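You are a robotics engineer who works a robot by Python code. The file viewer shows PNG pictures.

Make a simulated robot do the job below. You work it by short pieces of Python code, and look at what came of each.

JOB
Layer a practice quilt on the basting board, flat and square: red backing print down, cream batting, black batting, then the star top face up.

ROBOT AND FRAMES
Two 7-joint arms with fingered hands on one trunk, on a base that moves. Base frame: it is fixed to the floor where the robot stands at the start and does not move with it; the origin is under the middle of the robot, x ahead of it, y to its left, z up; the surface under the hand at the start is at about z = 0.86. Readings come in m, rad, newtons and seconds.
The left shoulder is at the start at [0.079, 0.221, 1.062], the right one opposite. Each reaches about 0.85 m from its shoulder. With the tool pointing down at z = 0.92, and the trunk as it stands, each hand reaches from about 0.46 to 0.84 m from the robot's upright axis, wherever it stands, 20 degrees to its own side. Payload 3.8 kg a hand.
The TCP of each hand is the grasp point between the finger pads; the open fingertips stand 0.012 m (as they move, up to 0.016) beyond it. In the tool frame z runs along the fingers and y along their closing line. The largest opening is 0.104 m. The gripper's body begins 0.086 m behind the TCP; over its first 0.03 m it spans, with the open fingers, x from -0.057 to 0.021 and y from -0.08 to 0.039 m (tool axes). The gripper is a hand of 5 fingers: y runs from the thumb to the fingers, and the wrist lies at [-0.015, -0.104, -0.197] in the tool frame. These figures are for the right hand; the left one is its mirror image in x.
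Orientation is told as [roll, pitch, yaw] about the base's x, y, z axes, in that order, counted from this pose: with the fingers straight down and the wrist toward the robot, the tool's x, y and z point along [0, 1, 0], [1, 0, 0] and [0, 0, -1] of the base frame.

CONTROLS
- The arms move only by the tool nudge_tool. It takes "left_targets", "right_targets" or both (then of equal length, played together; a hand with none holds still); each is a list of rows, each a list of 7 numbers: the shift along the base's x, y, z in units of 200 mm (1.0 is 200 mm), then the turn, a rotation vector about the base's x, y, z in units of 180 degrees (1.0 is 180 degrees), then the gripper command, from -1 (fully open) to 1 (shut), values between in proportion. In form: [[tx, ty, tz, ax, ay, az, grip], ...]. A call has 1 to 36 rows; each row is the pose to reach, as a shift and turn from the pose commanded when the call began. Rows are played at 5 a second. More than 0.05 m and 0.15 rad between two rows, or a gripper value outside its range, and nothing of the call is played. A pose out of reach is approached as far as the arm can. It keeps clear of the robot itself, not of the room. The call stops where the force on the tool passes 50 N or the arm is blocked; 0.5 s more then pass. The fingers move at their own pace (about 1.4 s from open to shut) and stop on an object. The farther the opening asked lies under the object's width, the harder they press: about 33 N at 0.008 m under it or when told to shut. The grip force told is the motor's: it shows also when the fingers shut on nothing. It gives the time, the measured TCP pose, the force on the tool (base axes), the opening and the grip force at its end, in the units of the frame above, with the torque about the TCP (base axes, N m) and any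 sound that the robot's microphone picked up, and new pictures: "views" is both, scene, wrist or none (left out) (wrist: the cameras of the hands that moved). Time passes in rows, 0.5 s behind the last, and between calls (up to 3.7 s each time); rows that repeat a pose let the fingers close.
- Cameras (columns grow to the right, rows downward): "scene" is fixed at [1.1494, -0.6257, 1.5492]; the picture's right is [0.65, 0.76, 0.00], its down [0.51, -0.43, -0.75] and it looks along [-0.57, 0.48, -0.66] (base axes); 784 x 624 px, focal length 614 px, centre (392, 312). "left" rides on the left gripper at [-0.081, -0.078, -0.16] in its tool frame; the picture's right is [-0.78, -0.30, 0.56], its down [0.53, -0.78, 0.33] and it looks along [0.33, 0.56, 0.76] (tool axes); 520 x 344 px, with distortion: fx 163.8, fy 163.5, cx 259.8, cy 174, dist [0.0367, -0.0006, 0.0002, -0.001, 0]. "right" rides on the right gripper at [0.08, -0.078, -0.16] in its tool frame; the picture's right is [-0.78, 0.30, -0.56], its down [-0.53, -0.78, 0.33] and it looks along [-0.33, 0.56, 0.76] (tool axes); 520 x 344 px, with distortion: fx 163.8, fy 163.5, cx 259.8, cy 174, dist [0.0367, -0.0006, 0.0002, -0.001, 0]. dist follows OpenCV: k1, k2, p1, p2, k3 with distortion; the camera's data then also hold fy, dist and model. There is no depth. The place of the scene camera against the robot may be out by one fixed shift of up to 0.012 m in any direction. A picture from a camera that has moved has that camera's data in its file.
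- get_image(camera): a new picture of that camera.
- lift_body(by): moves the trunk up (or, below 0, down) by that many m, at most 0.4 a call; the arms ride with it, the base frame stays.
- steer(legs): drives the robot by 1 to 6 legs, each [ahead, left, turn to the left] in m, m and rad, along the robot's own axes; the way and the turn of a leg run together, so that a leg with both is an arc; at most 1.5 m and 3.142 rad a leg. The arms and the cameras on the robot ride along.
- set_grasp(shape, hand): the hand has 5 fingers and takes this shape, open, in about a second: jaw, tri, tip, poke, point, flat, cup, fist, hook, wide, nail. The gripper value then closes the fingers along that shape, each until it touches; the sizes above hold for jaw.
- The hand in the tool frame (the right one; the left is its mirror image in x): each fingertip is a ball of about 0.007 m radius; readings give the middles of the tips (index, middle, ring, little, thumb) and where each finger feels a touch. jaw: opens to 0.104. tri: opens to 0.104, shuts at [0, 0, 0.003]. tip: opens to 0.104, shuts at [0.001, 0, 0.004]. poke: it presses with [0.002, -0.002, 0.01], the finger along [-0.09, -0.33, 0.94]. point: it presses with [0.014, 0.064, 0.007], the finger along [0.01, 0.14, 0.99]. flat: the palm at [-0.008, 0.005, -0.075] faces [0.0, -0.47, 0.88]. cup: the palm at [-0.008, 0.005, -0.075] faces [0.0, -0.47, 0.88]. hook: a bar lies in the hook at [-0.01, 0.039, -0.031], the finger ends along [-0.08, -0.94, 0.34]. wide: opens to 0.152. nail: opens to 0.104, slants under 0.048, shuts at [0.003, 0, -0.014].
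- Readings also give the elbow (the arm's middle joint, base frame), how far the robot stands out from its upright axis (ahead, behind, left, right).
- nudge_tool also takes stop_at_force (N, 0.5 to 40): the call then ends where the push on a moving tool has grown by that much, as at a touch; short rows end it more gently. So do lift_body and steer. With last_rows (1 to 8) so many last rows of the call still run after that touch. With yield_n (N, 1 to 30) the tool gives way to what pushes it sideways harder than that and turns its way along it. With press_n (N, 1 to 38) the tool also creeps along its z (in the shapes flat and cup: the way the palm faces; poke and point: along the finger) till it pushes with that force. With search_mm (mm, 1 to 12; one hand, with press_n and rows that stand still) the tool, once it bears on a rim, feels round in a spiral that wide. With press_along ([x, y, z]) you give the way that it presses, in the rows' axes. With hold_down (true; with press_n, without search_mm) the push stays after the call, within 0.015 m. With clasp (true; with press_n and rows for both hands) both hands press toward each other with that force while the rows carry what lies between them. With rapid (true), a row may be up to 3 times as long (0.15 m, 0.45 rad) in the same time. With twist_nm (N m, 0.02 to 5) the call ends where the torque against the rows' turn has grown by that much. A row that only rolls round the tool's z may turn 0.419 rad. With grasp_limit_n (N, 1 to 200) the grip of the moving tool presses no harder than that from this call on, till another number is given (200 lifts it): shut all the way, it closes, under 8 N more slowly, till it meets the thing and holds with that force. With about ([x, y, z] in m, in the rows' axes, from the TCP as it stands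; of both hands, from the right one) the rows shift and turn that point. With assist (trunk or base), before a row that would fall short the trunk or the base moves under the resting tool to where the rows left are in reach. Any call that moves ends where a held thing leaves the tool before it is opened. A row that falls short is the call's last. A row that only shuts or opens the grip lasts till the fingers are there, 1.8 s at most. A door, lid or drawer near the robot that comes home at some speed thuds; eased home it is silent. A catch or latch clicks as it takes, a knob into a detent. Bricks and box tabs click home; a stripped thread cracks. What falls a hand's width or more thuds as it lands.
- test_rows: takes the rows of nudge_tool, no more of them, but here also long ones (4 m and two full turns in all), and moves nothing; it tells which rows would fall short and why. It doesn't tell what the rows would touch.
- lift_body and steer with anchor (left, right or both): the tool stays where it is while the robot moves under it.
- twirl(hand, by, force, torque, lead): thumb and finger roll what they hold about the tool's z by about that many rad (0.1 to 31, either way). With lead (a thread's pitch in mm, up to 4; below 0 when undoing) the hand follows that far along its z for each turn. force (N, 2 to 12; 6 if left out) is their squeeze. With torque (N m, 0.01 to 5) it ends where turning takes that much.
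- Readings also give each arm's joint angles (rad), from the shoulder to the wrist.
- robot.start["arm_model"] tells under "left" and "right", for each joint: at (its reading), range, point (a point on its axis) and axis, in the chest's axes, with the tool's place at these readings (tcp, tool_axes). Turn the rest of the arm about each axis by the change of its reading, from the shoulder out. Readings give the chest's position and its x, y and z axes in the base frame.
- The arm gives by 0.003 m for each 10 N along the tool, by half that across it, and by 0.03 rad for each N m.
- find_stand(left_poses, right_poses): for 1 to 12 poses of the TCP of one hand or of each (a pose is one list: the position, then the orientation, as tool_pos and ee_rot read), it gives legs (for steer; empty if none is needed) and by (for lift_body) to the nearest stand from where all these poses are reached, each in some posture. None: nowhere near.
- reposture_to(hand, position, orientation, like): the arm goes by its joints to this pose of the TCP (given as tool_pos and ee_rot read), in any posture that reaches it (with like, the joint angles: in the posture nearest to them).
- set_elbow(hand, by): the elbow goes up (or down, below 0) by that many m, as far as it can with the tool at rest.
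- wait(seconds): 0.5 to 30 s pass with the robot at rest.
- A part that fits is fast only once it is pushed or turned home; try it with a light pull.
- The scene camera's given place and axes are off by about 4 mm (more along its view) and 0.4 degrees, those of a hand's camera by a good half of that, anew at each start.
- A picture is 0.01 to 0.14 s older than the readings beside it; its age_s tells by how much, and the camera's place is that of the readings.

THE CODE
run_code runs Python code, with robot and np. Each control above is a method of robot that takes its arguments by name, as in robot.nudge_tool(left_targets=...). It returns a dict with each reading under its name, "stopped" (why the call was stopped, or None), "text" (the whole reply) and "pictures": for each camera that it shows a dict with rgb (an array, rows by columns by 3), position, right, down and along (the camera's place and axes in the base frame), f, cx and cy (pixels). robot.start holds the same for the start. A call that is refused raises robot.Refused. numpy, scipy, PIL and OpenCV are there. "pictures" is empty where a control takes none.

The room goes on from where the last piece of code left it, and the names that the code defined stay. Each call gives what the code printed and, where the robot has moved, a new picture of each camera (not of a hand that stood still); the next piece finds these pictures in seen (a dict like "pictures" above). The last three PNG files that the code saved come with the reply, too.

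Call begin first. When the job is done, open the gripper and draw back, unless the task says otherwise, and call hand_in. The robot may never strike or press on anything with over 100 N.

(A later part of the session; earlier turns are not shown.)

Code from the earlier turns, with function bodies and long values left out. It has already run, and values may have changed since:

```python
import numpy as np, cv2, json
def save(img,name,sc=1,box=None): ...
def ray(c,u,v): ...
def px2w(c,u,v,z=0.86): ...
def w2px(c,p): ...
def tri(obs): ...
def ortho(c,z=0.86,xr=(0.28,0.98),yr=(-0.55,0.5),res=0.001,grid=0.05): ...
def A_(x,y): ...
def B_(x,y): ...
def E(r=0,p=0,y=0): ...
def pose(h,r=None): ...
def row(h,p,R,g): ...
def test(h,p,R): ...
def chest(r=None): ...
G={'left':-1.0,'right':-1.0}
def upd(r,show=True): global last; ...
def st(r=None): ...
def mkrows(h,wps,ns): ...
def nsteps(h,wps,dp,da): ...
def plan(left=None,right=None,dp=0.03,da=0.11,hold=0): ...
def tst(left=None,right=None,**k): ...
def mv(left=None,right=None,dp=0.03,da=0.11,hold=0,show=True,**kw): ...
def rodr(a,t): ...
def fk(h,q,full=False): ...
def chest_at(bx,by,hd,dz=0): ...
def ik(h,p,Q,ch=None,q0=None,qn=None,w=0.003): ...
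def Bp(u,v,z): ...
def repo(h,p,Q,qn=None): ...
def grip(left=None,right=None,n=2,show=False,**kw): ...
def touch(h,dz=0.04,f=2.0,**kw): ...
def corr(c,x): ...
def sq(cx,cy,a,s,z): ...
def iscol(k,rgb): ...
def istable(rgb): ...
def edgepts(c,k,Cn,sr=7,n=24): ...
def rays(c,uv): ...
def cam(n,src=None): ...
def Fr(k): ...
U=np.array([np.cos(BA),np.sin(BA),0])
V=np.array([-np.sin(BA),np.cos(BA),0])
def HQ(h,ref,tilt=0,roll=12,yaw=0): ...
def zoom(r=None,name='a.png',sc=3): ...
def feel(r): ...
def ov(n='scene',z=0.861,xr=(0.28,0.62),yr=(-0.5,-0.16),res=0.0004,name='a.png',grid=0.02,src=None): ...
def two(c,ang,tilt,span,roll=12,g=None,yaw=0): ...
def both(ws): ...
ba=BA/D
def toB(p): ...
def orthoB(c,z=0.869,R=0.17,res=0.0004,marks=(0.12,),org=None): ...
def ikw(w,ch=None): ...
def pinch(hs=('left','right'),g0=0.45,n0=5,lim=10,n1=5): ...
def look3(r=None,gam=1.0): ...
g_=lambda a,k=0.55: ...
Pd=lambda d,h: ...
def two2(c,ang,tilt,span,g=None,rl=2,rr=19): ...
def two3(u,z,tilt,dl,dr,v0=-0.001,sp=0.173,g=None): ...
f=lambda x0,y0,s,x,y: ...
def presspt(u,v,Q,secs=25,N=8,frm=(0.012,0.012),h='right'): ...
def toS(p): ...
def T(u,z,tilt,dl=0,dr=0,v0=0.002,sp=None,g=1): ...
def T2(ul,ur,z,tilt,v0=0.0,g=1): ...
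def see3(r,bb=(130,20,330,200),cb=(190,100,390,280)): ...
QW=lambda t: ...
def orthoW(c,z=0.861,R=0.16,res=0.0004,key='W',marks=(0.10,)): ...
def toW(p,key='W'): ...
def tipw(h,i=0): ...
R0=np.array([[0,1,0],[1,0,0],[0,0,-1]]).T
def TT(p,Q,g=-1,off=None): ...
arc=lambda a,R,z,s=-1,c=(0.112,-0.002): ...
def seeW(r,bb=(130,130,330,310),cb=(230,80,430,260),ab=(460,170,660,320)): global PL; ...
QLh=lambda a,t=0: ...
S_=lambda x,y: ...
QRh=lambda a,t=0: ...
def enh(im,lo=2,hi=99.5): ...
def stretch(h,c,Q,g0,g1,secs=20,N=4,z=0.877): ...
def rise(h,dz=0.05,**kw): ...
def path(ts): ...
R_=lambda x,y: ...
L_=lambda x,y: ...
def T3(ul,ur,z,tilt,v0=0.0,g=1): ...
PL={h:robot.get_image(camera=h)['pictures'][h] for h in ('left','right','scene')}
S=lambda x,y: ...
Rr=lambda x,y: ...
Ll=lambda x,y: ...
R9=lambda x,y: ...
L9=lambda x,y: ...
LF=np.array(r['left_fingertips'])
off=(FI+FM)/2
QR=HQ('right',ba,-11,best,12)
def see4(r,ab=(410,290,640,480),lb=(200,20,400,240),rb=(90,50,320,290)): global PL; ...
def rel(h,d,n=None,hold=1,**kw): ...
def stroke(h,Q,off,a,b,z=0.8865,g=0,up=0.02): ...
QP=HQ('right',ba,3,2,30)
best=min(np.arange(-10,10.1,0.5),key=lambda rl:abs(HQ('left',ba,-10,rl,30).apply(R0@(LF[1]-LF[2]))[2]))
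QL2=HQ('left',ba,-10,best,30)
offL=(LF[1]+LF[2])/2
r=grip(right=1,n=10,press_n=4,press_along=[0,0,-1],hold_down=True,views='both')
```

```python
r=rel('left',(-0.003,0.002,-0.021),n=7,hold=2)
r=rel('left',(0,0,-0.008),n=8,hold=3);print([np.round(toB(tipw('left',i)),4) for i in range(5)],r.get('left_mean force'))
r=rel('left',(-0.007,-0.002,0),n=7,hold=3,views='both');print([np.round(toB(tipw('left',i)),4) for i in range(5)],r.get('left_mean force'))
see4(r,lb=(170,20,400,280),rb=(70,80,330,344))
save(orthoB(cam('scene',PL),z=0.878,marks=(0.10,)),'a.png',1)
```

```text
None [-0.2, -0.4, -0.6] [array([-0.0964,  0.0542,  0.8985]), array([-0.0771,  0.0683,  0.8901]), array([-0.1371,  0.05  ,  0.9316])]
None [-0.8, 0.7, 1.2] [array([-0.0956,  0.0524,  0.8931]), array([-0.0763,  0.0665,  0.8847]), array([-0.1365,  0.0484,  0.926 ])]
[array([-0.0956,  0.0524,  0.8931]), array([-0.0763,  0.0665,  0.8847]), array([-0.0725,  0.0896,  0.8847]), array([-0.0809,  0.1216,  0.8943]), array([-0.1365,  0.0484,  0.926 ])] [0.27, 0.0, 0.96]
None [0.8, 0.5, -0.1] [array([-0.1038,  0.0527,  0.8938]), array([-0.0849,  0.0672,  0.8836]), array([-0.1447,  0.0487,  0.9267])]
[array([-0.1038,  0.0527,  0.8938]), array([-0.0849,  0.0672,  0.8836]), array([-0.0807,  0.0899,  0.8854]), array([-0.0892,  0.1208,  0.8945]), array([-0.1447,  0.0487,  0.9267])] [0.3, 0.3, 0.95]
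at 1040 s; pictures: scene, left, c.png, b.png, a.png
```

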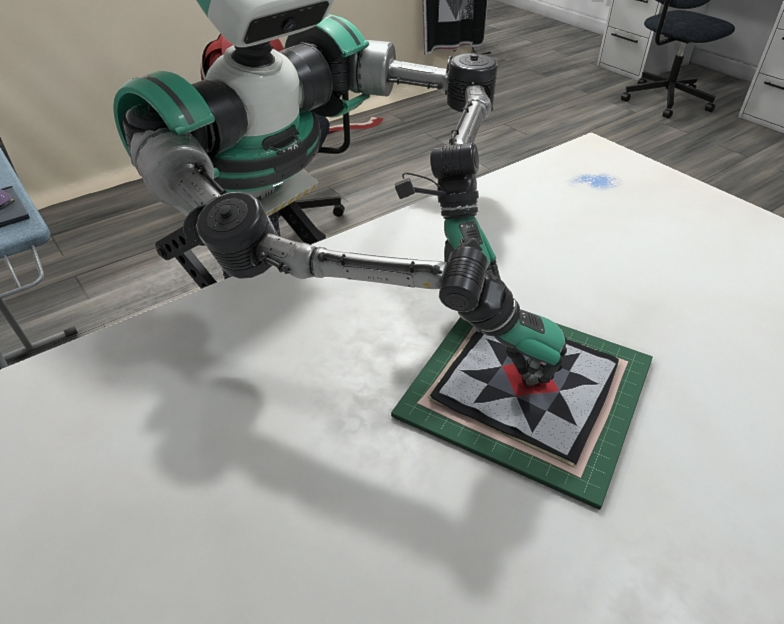

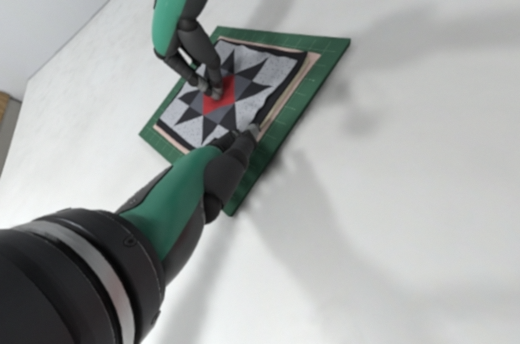

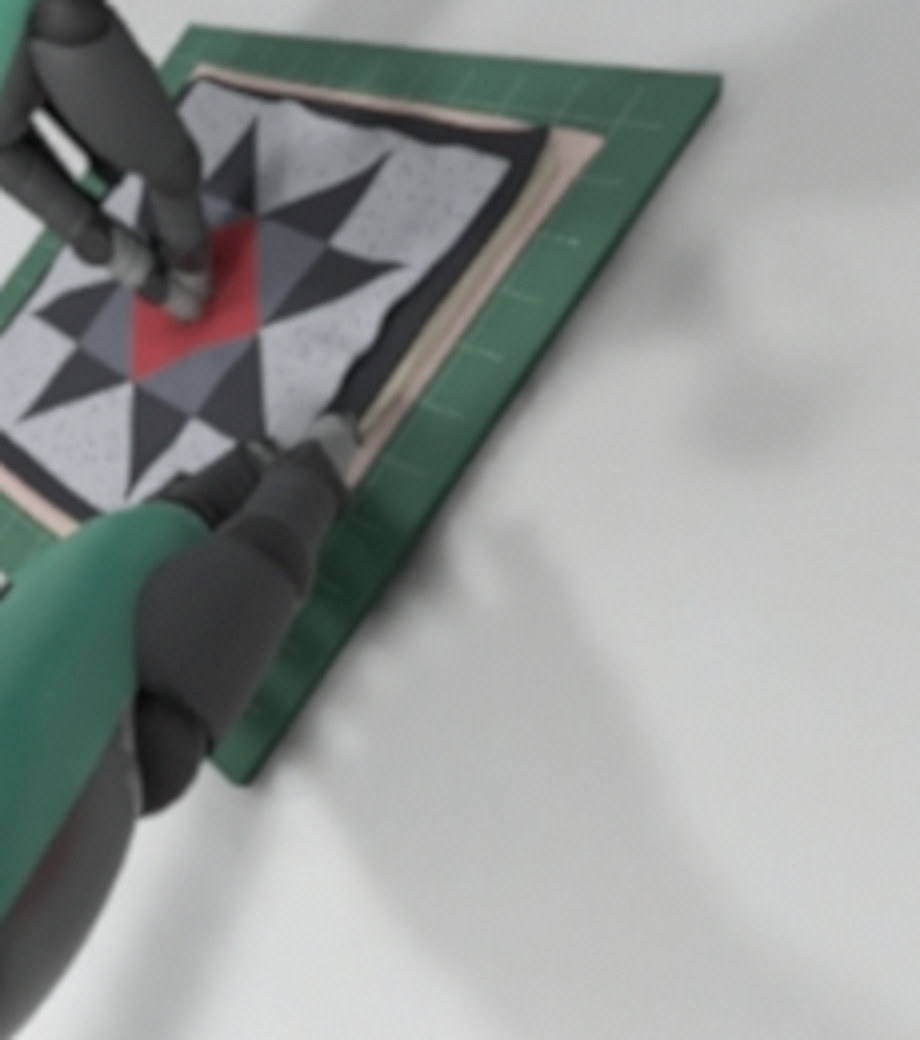

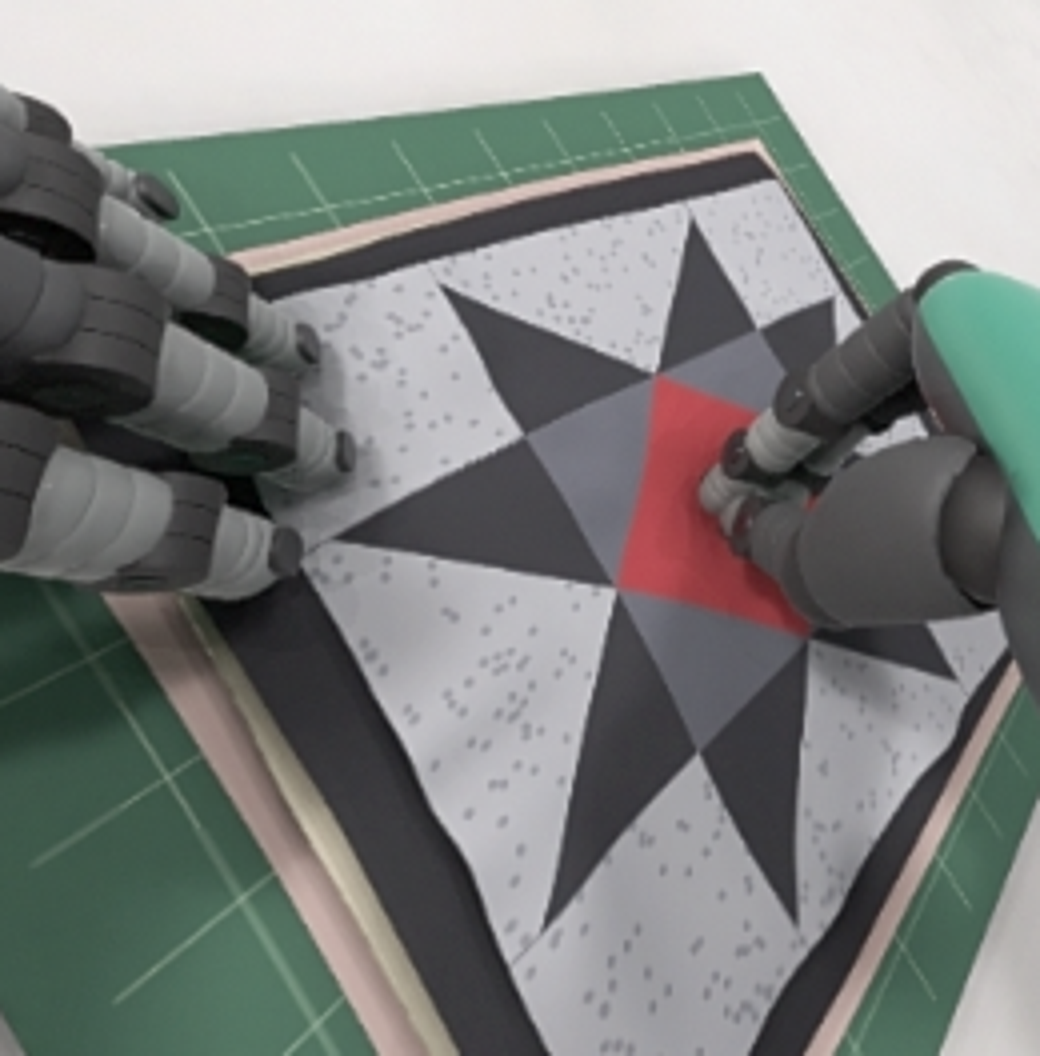

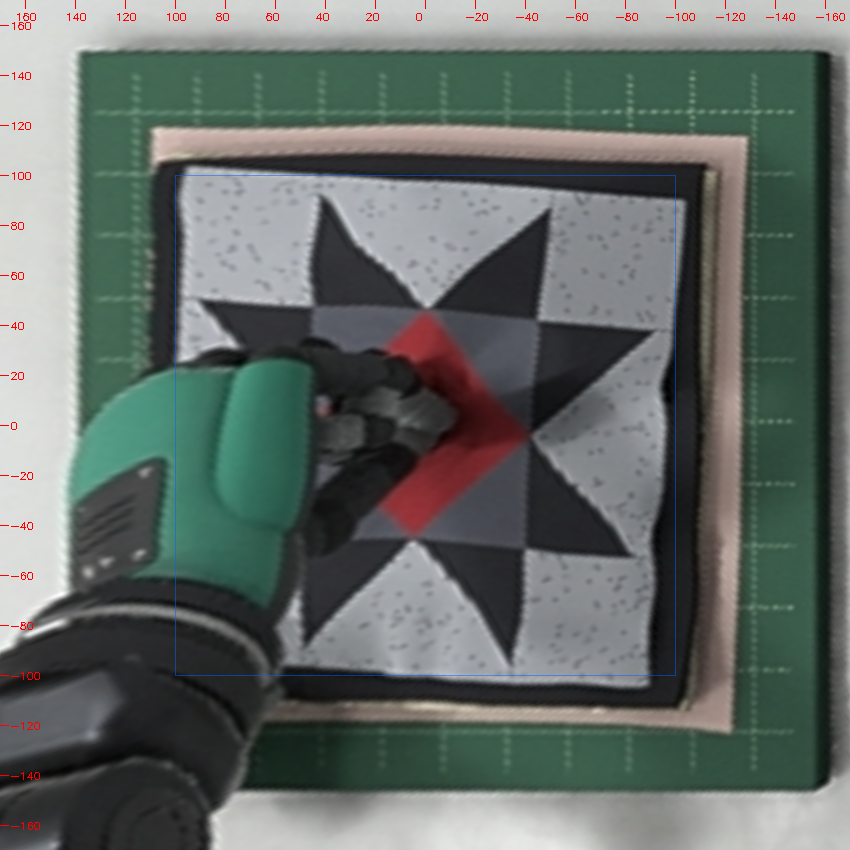

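```python
r=upd(robot.wait(seconds=15),False)
r=rel('left',(0,0,0.012),n=6,hold=0)
r=rel('left',(-0.02,0.04,0.05),n=4,hold=0)
r=rise('right',0.04)
r=mv(right=[(Bp(-0.05,-0.04,0.96),QP,1),(Bp(-0.14,-0.10,0.96),QP,1)],dp=0.03,hold=2,show=False,views='both')
see4(r,lb=(170,20,400,280),rb=(110,30,340,270))
save(orthoB(cam('scene',PL),z=0.878,marks=(0.10,)),'a.png',1)
```

```text
None [0.3, 0.0, -0.4] [array([-0.1033,  0.051 ,  0.9046]), array([-0.0841,  0.0637,  0.8958]), array([-0.1441,  0.0469,  0.9377])]
None [0.3, -0.1, 0.2] [array([-0.1237,  0.0917,  0.9541]), array([-0.1045,  0.1043,  0.9453]), array([-0.1645,  0.0876,  0.9871])]
at 1062 s; pictures: scene, right, left, c.png, b.png, a.png
```

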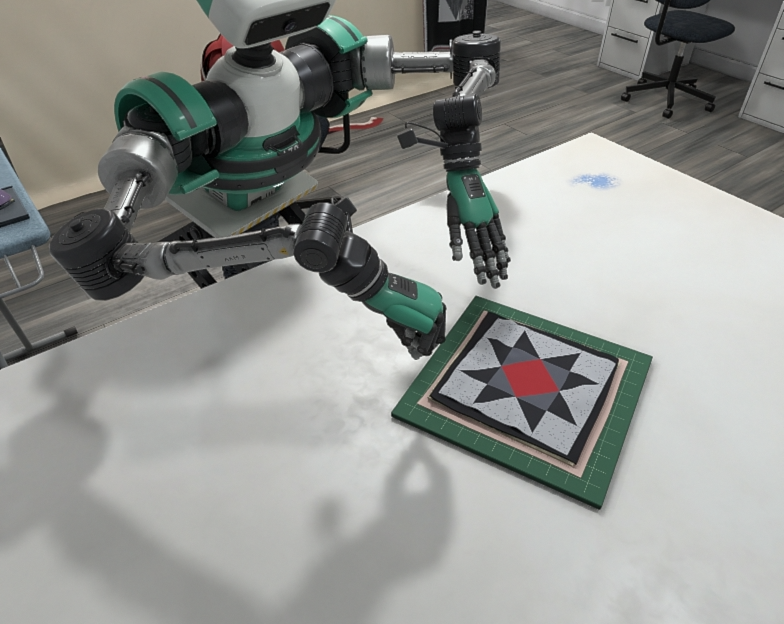

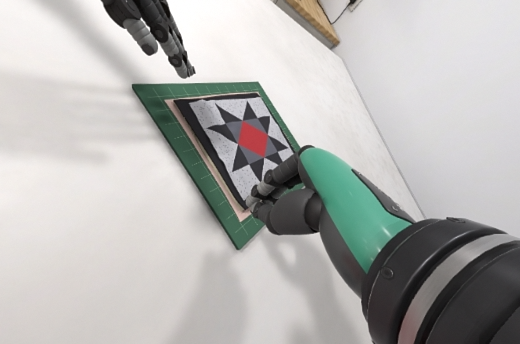

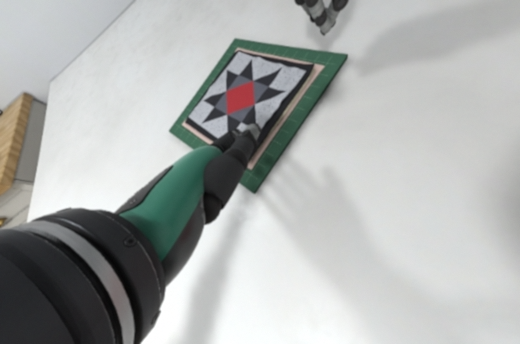

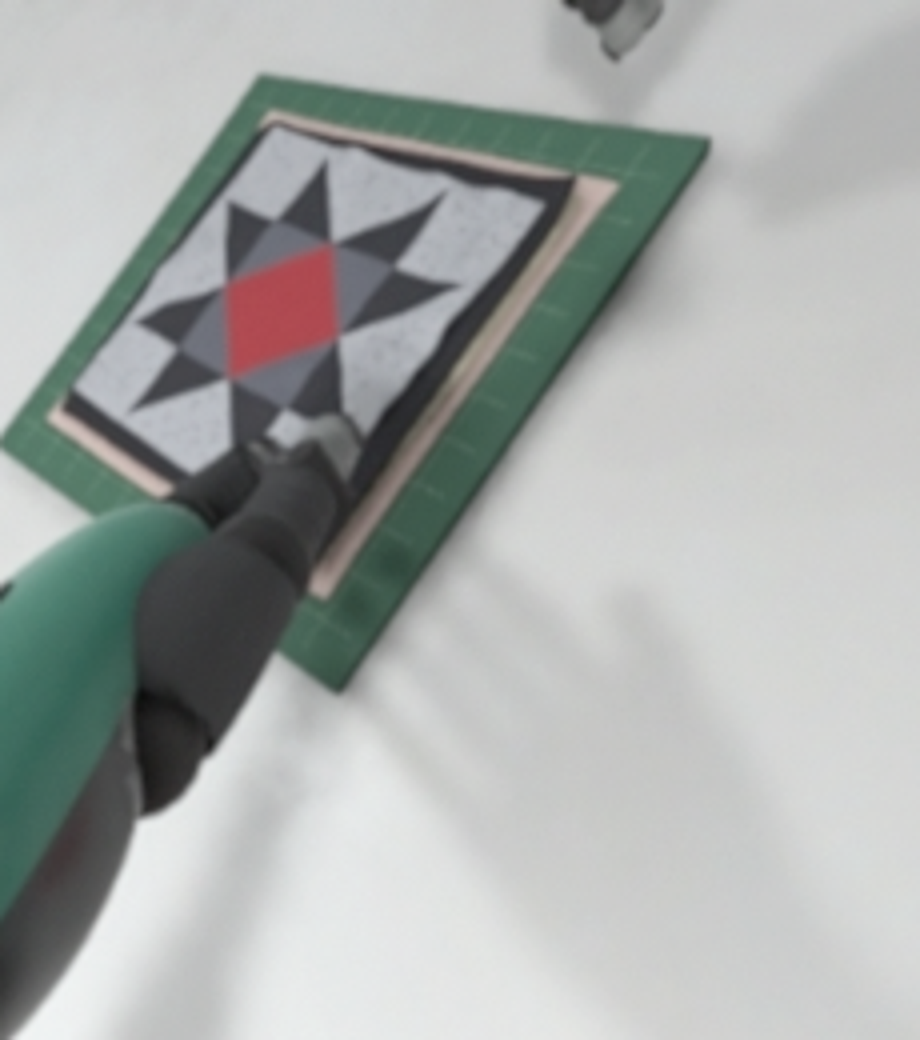

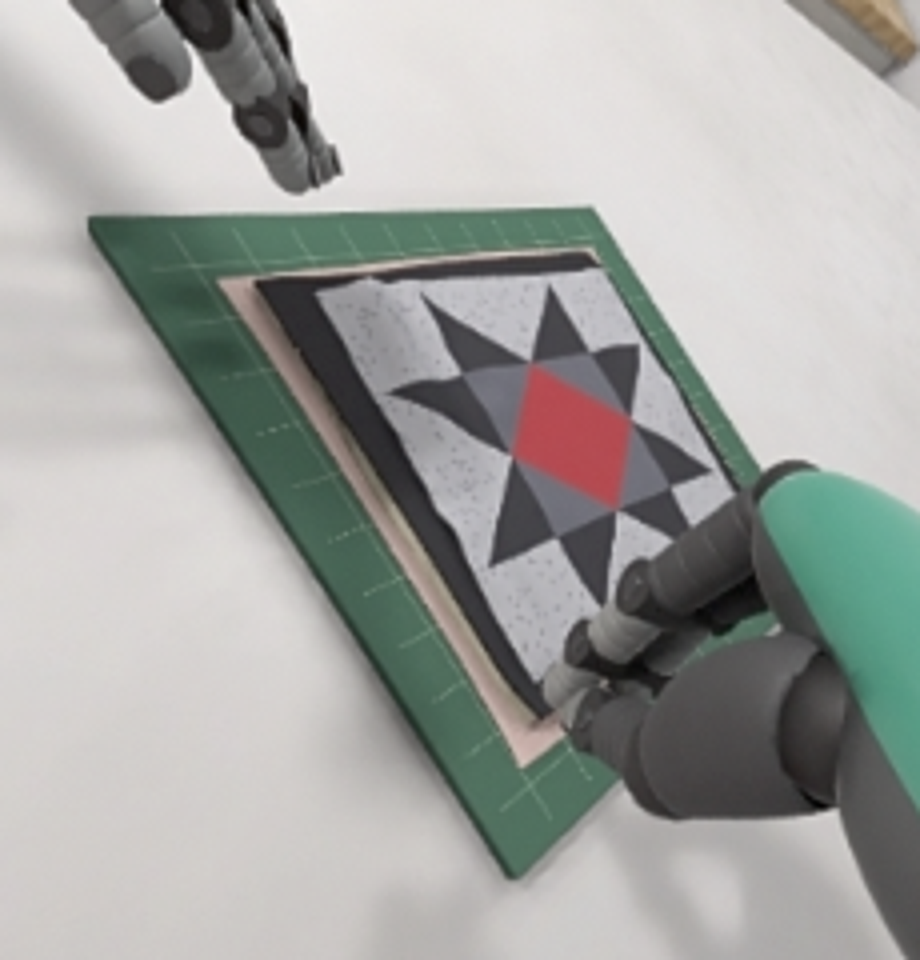

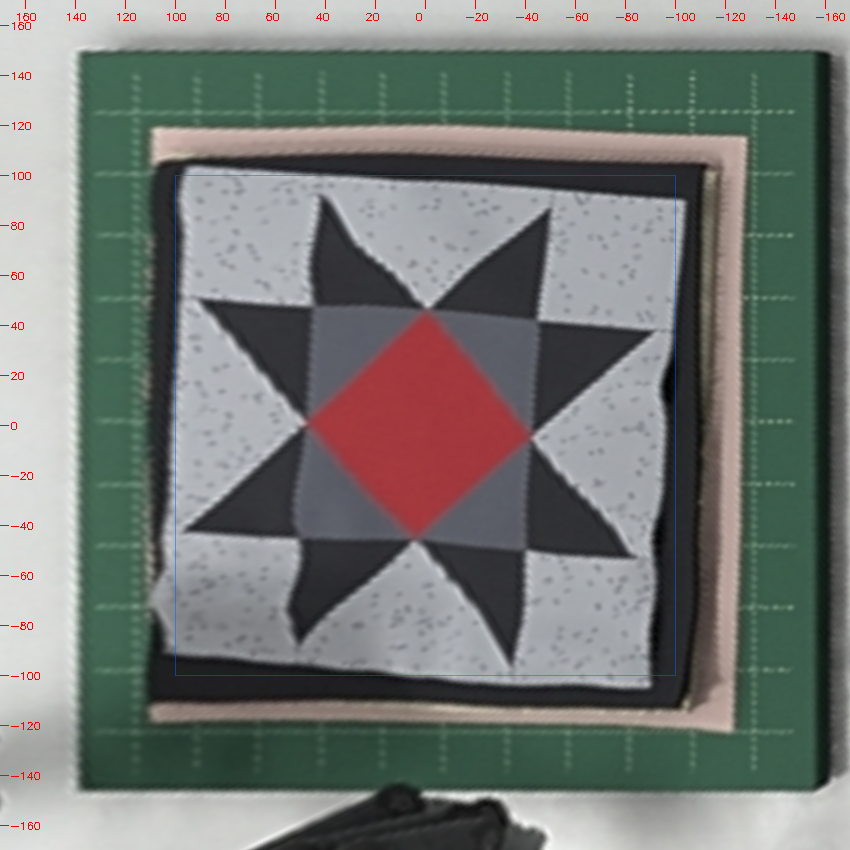

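```python
def tipc(h,idx): return toB(np.mean([tipw(h,i) for i in idx],0))
def tipz(h,idx): return min(tipw(h,i)[2] for i in idx)
def relq(h,d,n=None,hold=1,**kw):
    d=np.array(d,float);w=d[0]*U+d[1]*V+np.array([0,0,d[2]])
    n=n or max(1,int(np.ceil(np.linalg.norm(w)/0.003)))
    rows=[list(w*k/n/0.2)+[0,0,0,G[h]] for k in range(1,n+1)];rows+=[rows[-1]]*hold
    return upd(robot.nudge_tool(**{h+'_targets':rows},**kw),False)
def skim(h,Q,off,idx,a,b,z=0.8873,g=0,seg=0.016,up=0.015):
    r=mv(**{h:[TT(Bp(a[0],a[1],z+0.04),Q,g,off),TT(Bp(a[0],a[1],z+0.012),Q,g,off)]},dp=0.015,hold=1,show=False)
    r=mv(**{h:[TT(Bp(a[0],a[1],z+0.004),Q,g,off)]},dp=0.004,hold=2,show=False)
    for k in range(3):
        e=z-tipz(h,idx)
        if abs(e)<0.0004: break
        r=relq(h,(0,0,e*0.7),hold=2)
    print('start',np.round(tipc(h,idx),4),round(tipz(h,idx),4),r.get(h+'_mean force'))
    a=np.array(a);b=np.array(b);n=int(np.ceil(np.linalg.norm(b-a)/seg))
    for k in range(n):
        d=(b-a)/n;e=z-tipz(h,idx)
        r=relq(h,(d[0],d[1],0.6*e),hold=2)
        print('  ',np.round(tipc(h,idx),4),round(tipz(h,idx),4),r.get(h+'_mean force'),r['stopped'])
    if up: r=relq(h,(0,0,up),n=3,hold=0)
    return r
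r=skim('left',QL2,offL,(1,2),(-0.04,0.082),(-0.103,0.082),g=-1)
r=rel('left',(-0.01,0.04,0.045),n=4,hold=2,views='both')
see4(r,lb=(170,20,400,280),rb=(110,30,340,270))
save(orthoB(cam('scene',PL),z=0.878,marks=(0.10,)),'a.png',1)
```

```text
start [-0.0378  0.0802  0.8882] 0.8875 [0.07, -0.22, 0.69]
   [-0.0521  0.0791  0.8875] 0.8868 [-0.23, 0.28, -0.28] None
   [-0.0687  0.0809  0.8892] 0.8886 [-0.4, 0.13, -0.36] None
   [-0.0855  0.0789  0.8876] 0.8869 [-0.12, 0.38, 0.62] None
   [-0.1012  0.0797  0.8877] 0.887 [0.07, 0.24, -0.05] None
None [-0.3, -0.1, -0.1] [array([-0.133 ,  0.0951,  0.9557]), array([-0.1138,  0.1078,  0.9469]), array([-0.1738,  0.091 ,  0.9888])]
at 1077 s; pictures: scene, left, c.png, b.png, a.png
```

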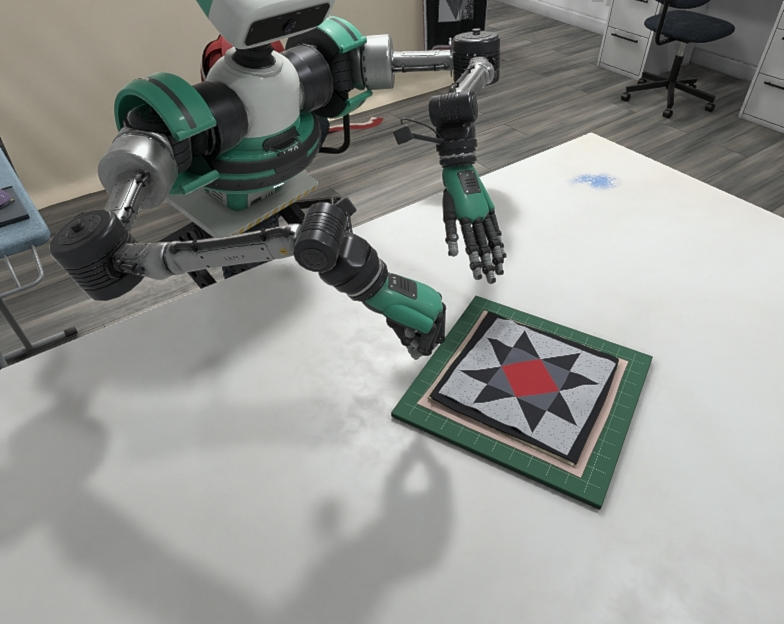

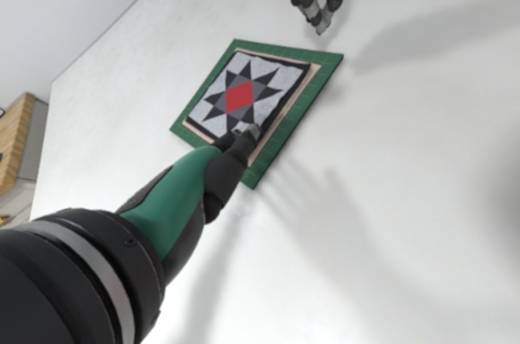

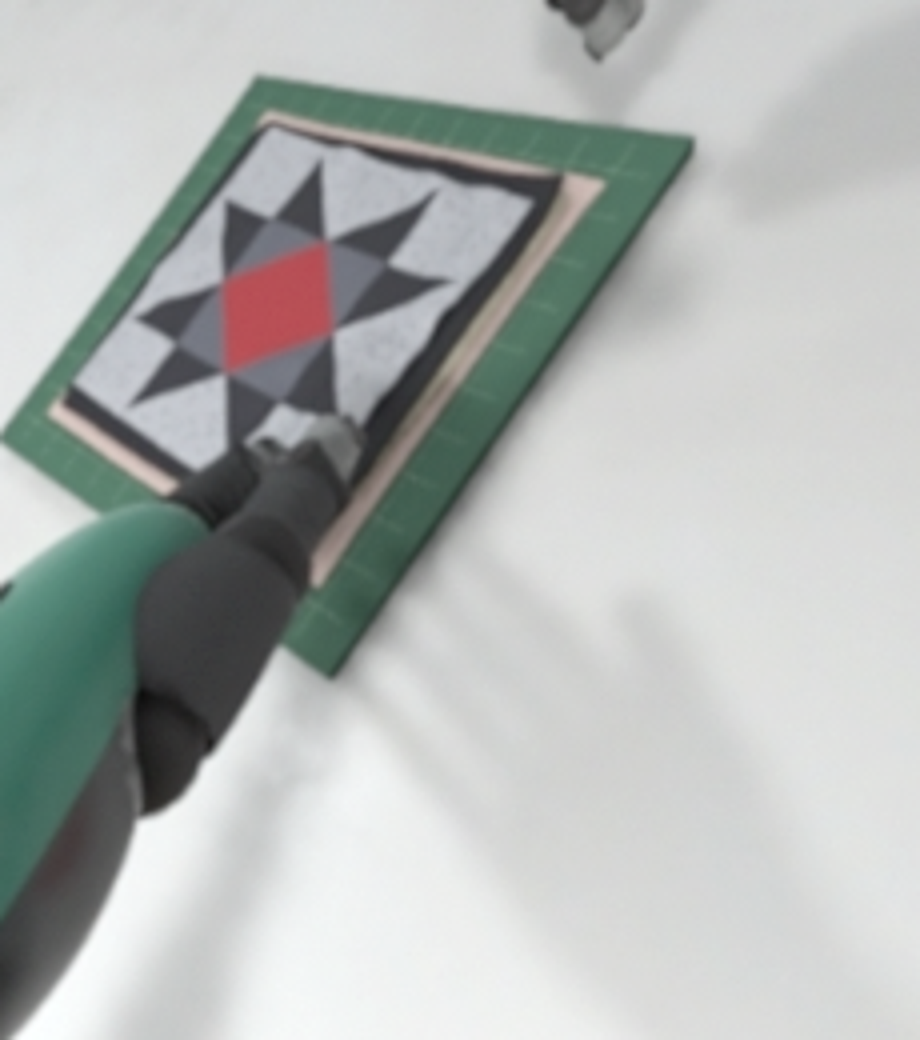

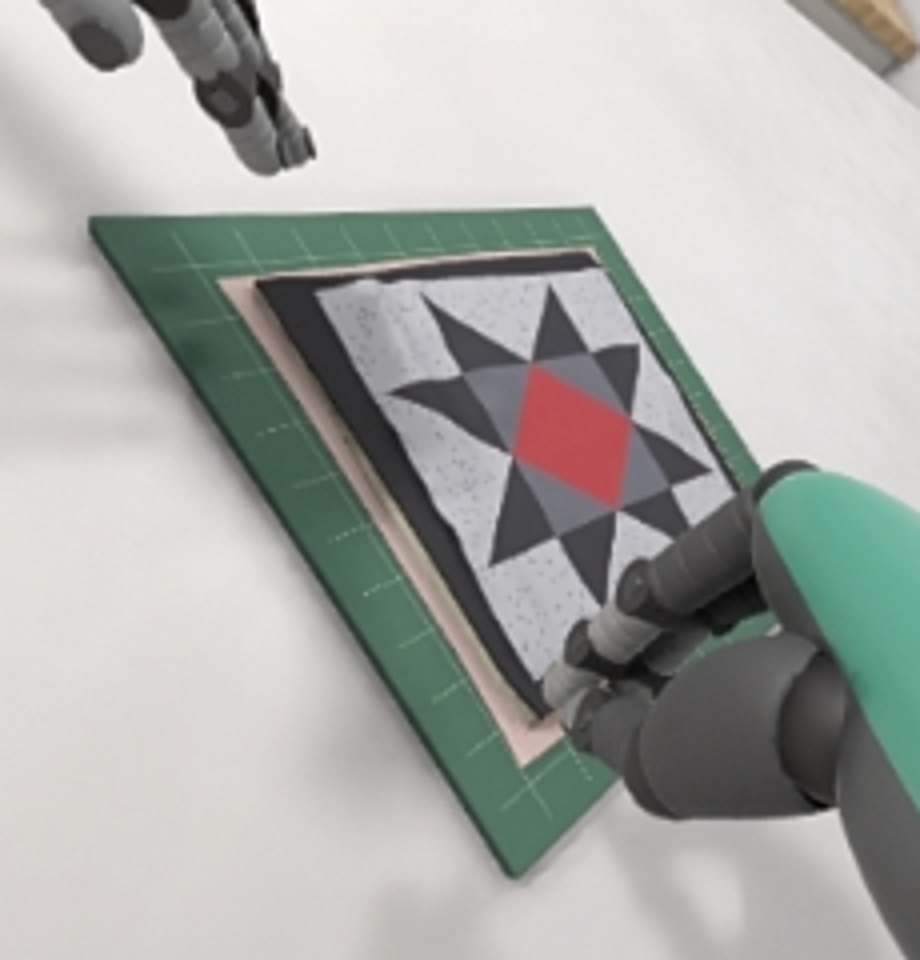

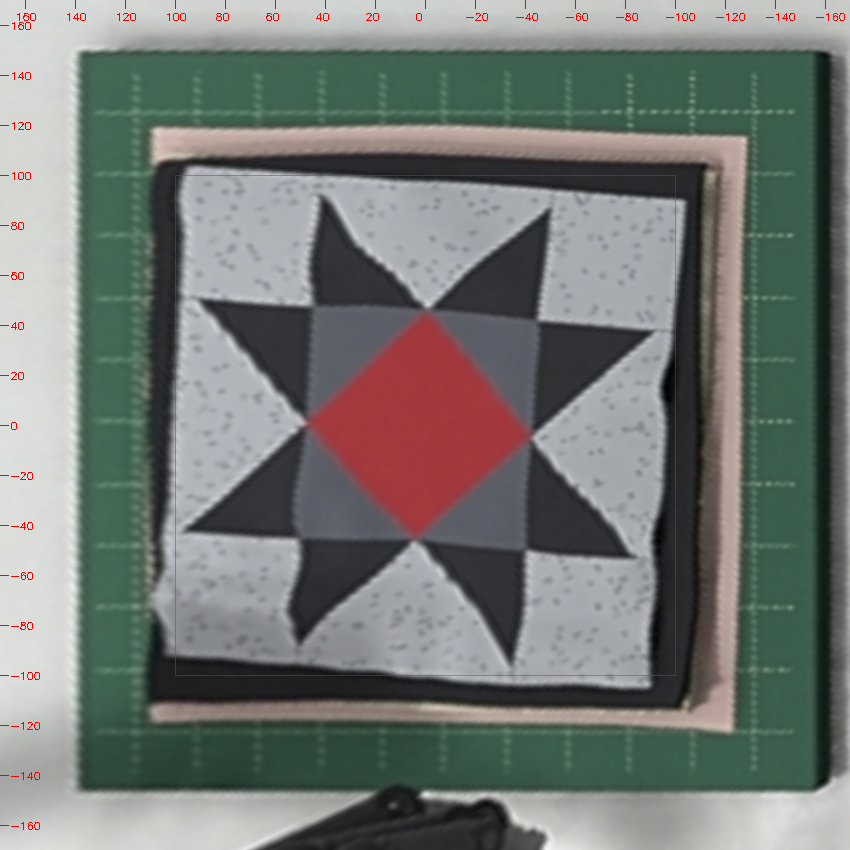

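```python
r=upd(robot.set_grasp(shape='flat',hand='right'),False);G['right']=-1
RF=np.array(r['right_fingertips']);print(RF)
offR=(RF[1]+RF[2])/2
best=min(np.arange(-10,10.1,0.5),key=lambda rl:abs(HQ('right',ba,-10,rl,15).apply(R0@(RF[1]-RF[2]))[2]));QR2=HQ('right',ba,-10,best,15);print(best)
print(tst(right=[TT(Bp(0.065,-0.08,0.95),QR2,-1,offR),TT(Bp(0.075,-0.08,0.88),QR2,-1,offR)],dp=0.05)[:300])
r=mv(right=[TT(Bp(0.062,-0.08,0.95),QR2,-1,offR),TT(Bp(0.062,-0.08,0.90),QR2,-1,offR)],left=[TT(Bp(-0.073,0.084,0.95),QL2,-1,offL),TT(Bp(-0.073,0.084,0.90),QL2,-1,offL)],dp=0.02,hold=2,show=False,views='both')
for h in ('left','right'): print(h,[np.round(toB(tipw(h,i)),4) for i in range(5)])
see4(r,lb=(170,20,400,280),rb=(110,30,340,270))
save(orthoB(cam('scene',PL),z=0.878,marks=(0.10,)),'a.png',1)
```

```text
[[ 0.013   0.0954 -0.023 ]
 [-0.0098  0.1037 -0.0155]
 [-0.0324  0.0912 -0.0174]
 [-0.0549  0.0659 -0.0271]
 [ 0.0465  0.0522 -0.0447]]
7.5
every row is in reach
left [array([-0.0903,  0.0568,  0.9115]), array([-0.071 ,  0.0695,  0.9026]), array([-0.0673,  0.094 ,  0.904 ]), array([-0.0759,  0.1255,  0.9126]), array([-0.1309,  0.0527,  0.9447])]
right [array([ 0.0546, -0.0492,  0.9134]), array([ 0.0688, -0.0676,  0.904 ]), array([ 0.0666, -0.0925,  0.906 ]), array([ 0.0536, -0.1201,  0.9173]), array([ 0.0154, -0.0356,  0.9479])]
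at 1080 s; pictures: scene, right, left, c.png, b.png, a.png
```

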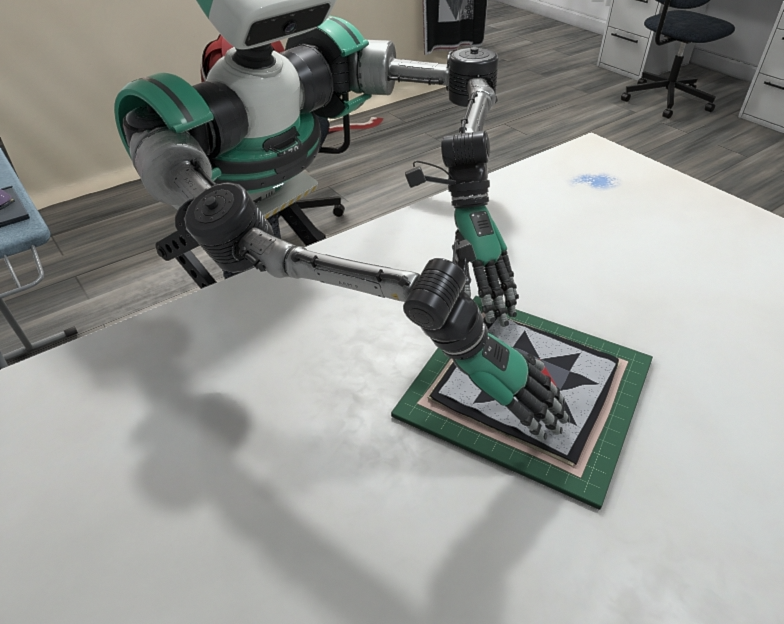

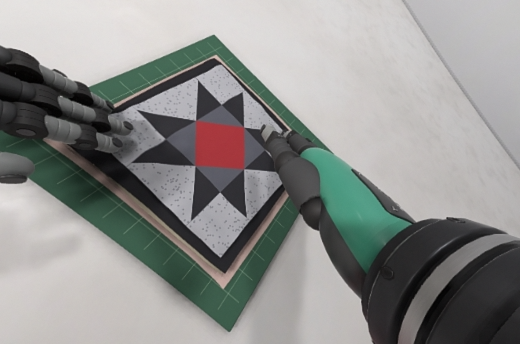

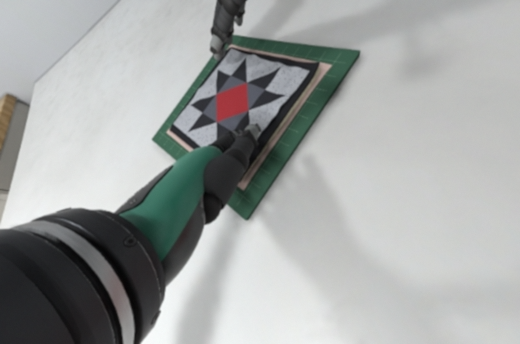

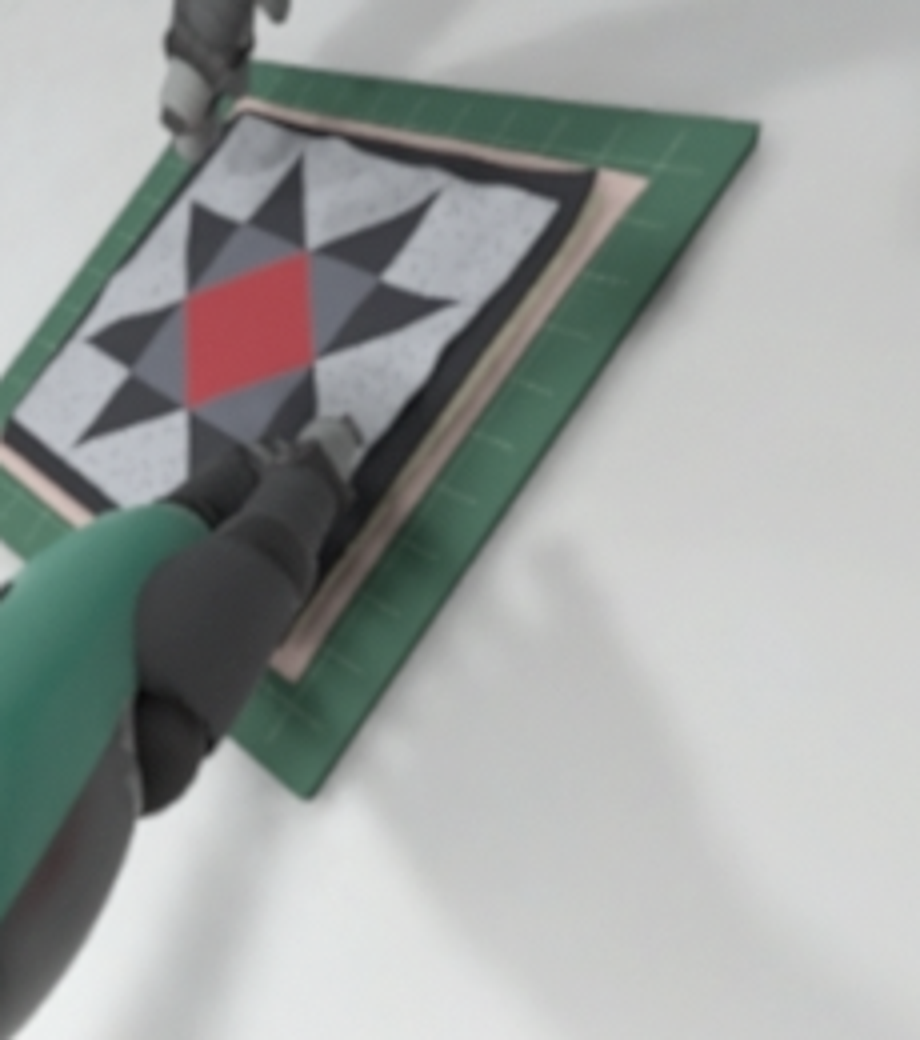

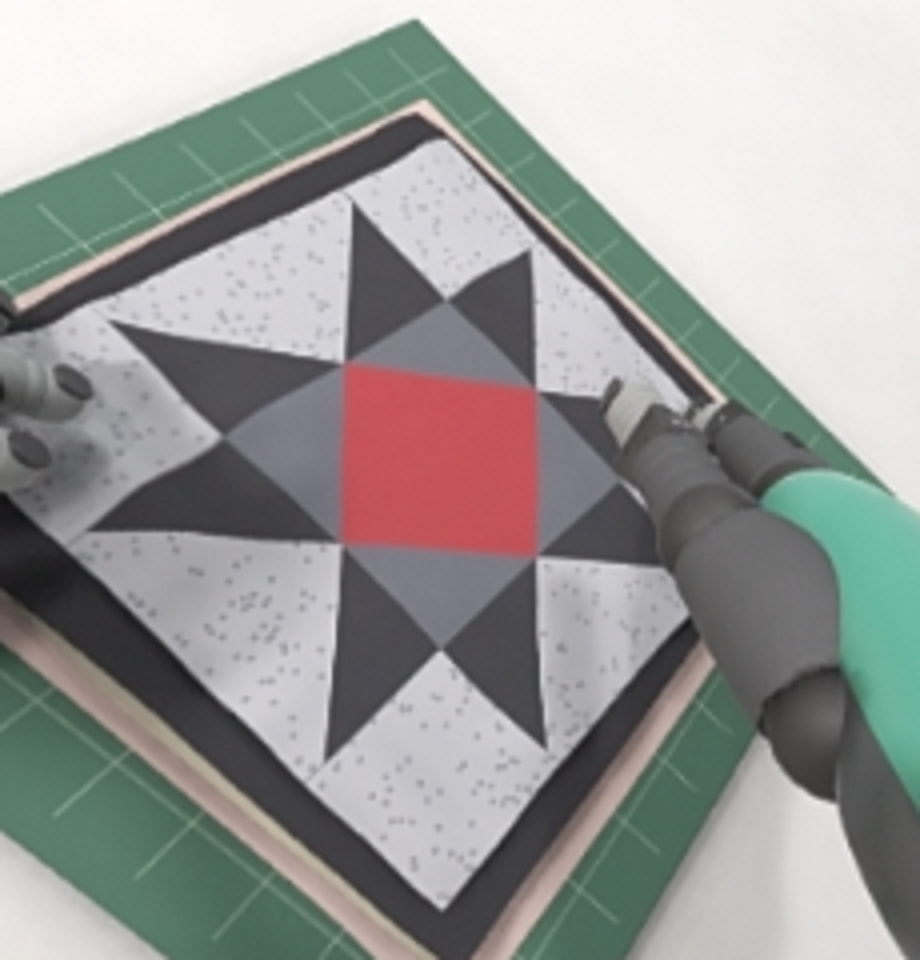

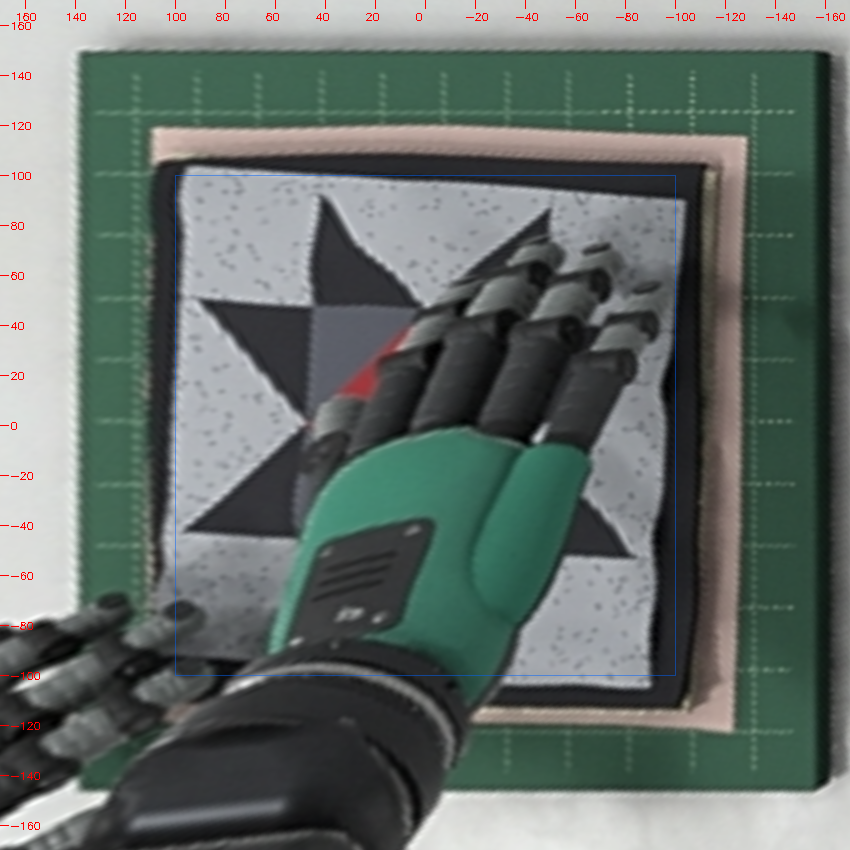

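```python
def rel2(dl,dr,n=6,hold=2,**kw):
    pl={}
    for h,d in (('left',dl),('right',dr)):
        d=np.array(d,float);w=d[0]*U+d[1]*V+np.array([0,0,d[2]])
        rows=[list(w*k/n/0.2)+[0,0,0,G[h]] for k in range(1,n+1)];pl[h+'_targets']=rows+[rows[-1]]*hold
    r=upd(robot.nudge_tool(**pl,**kw),False)
    for h in ('left','right'): print(h,np.round(toB(tipw(h,1)),4),np.round(toB(tipw(h,2)),4),r.get(h+'_mean force'),r['stopped'])
    return r
r=rel2((-0.002,0,0.890-tipz('left',(1,2))),(-0.002,0.002,0.890-tipz('right',(1,2))))
r=rel2((-0.002,0,0.8815-tipz('left',(1,2))),(0,0,0.8820-tipz('right',(1,2))),hold=4)
r=rel2((-0.005,-0.0015,0),(0.005,0.0015,0),n=8,hold=4,views='both')
see4(r,lb=(170,20,400,280),rb=(90,30,340,290))
save(orthoB(cam('scene',PL),z=0.878,marks=(0.10,)),'a.png',1)
```

```text
left [-0.0724  0.071   0.8925] [-0.0686  0.0955  0.8939] [0.32, -0.13, -0.3] None
right [ 0.0677 -0.0668  0.8905] [ 0.0655 -0.0917  0.8925] [-0.1, 0.42, -0.04] None
left [-0.0727  0.0714  0.8842] [-0.0689  0.0936  0.8844] [-0.39, 0.18, 2.21] None
right [ 0.0667 -0.0673  0.8836] [ 0.0645 -0.0905  0.8864] [-0.28, 0.15, 1.57] None
left [-0.0785  0.07    0.8831] [-0.0756  0.0934  0.8843] [1.36, 0.25, 2.53] None
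right [ 0.0712 -0.0643  0.8833] [ 0.0699 -0.0895  0.8853] [-0.75, -0.17, 1.42] None
at 1087 s; pictures: scene, right, left, c.png, b.png, a.png
```

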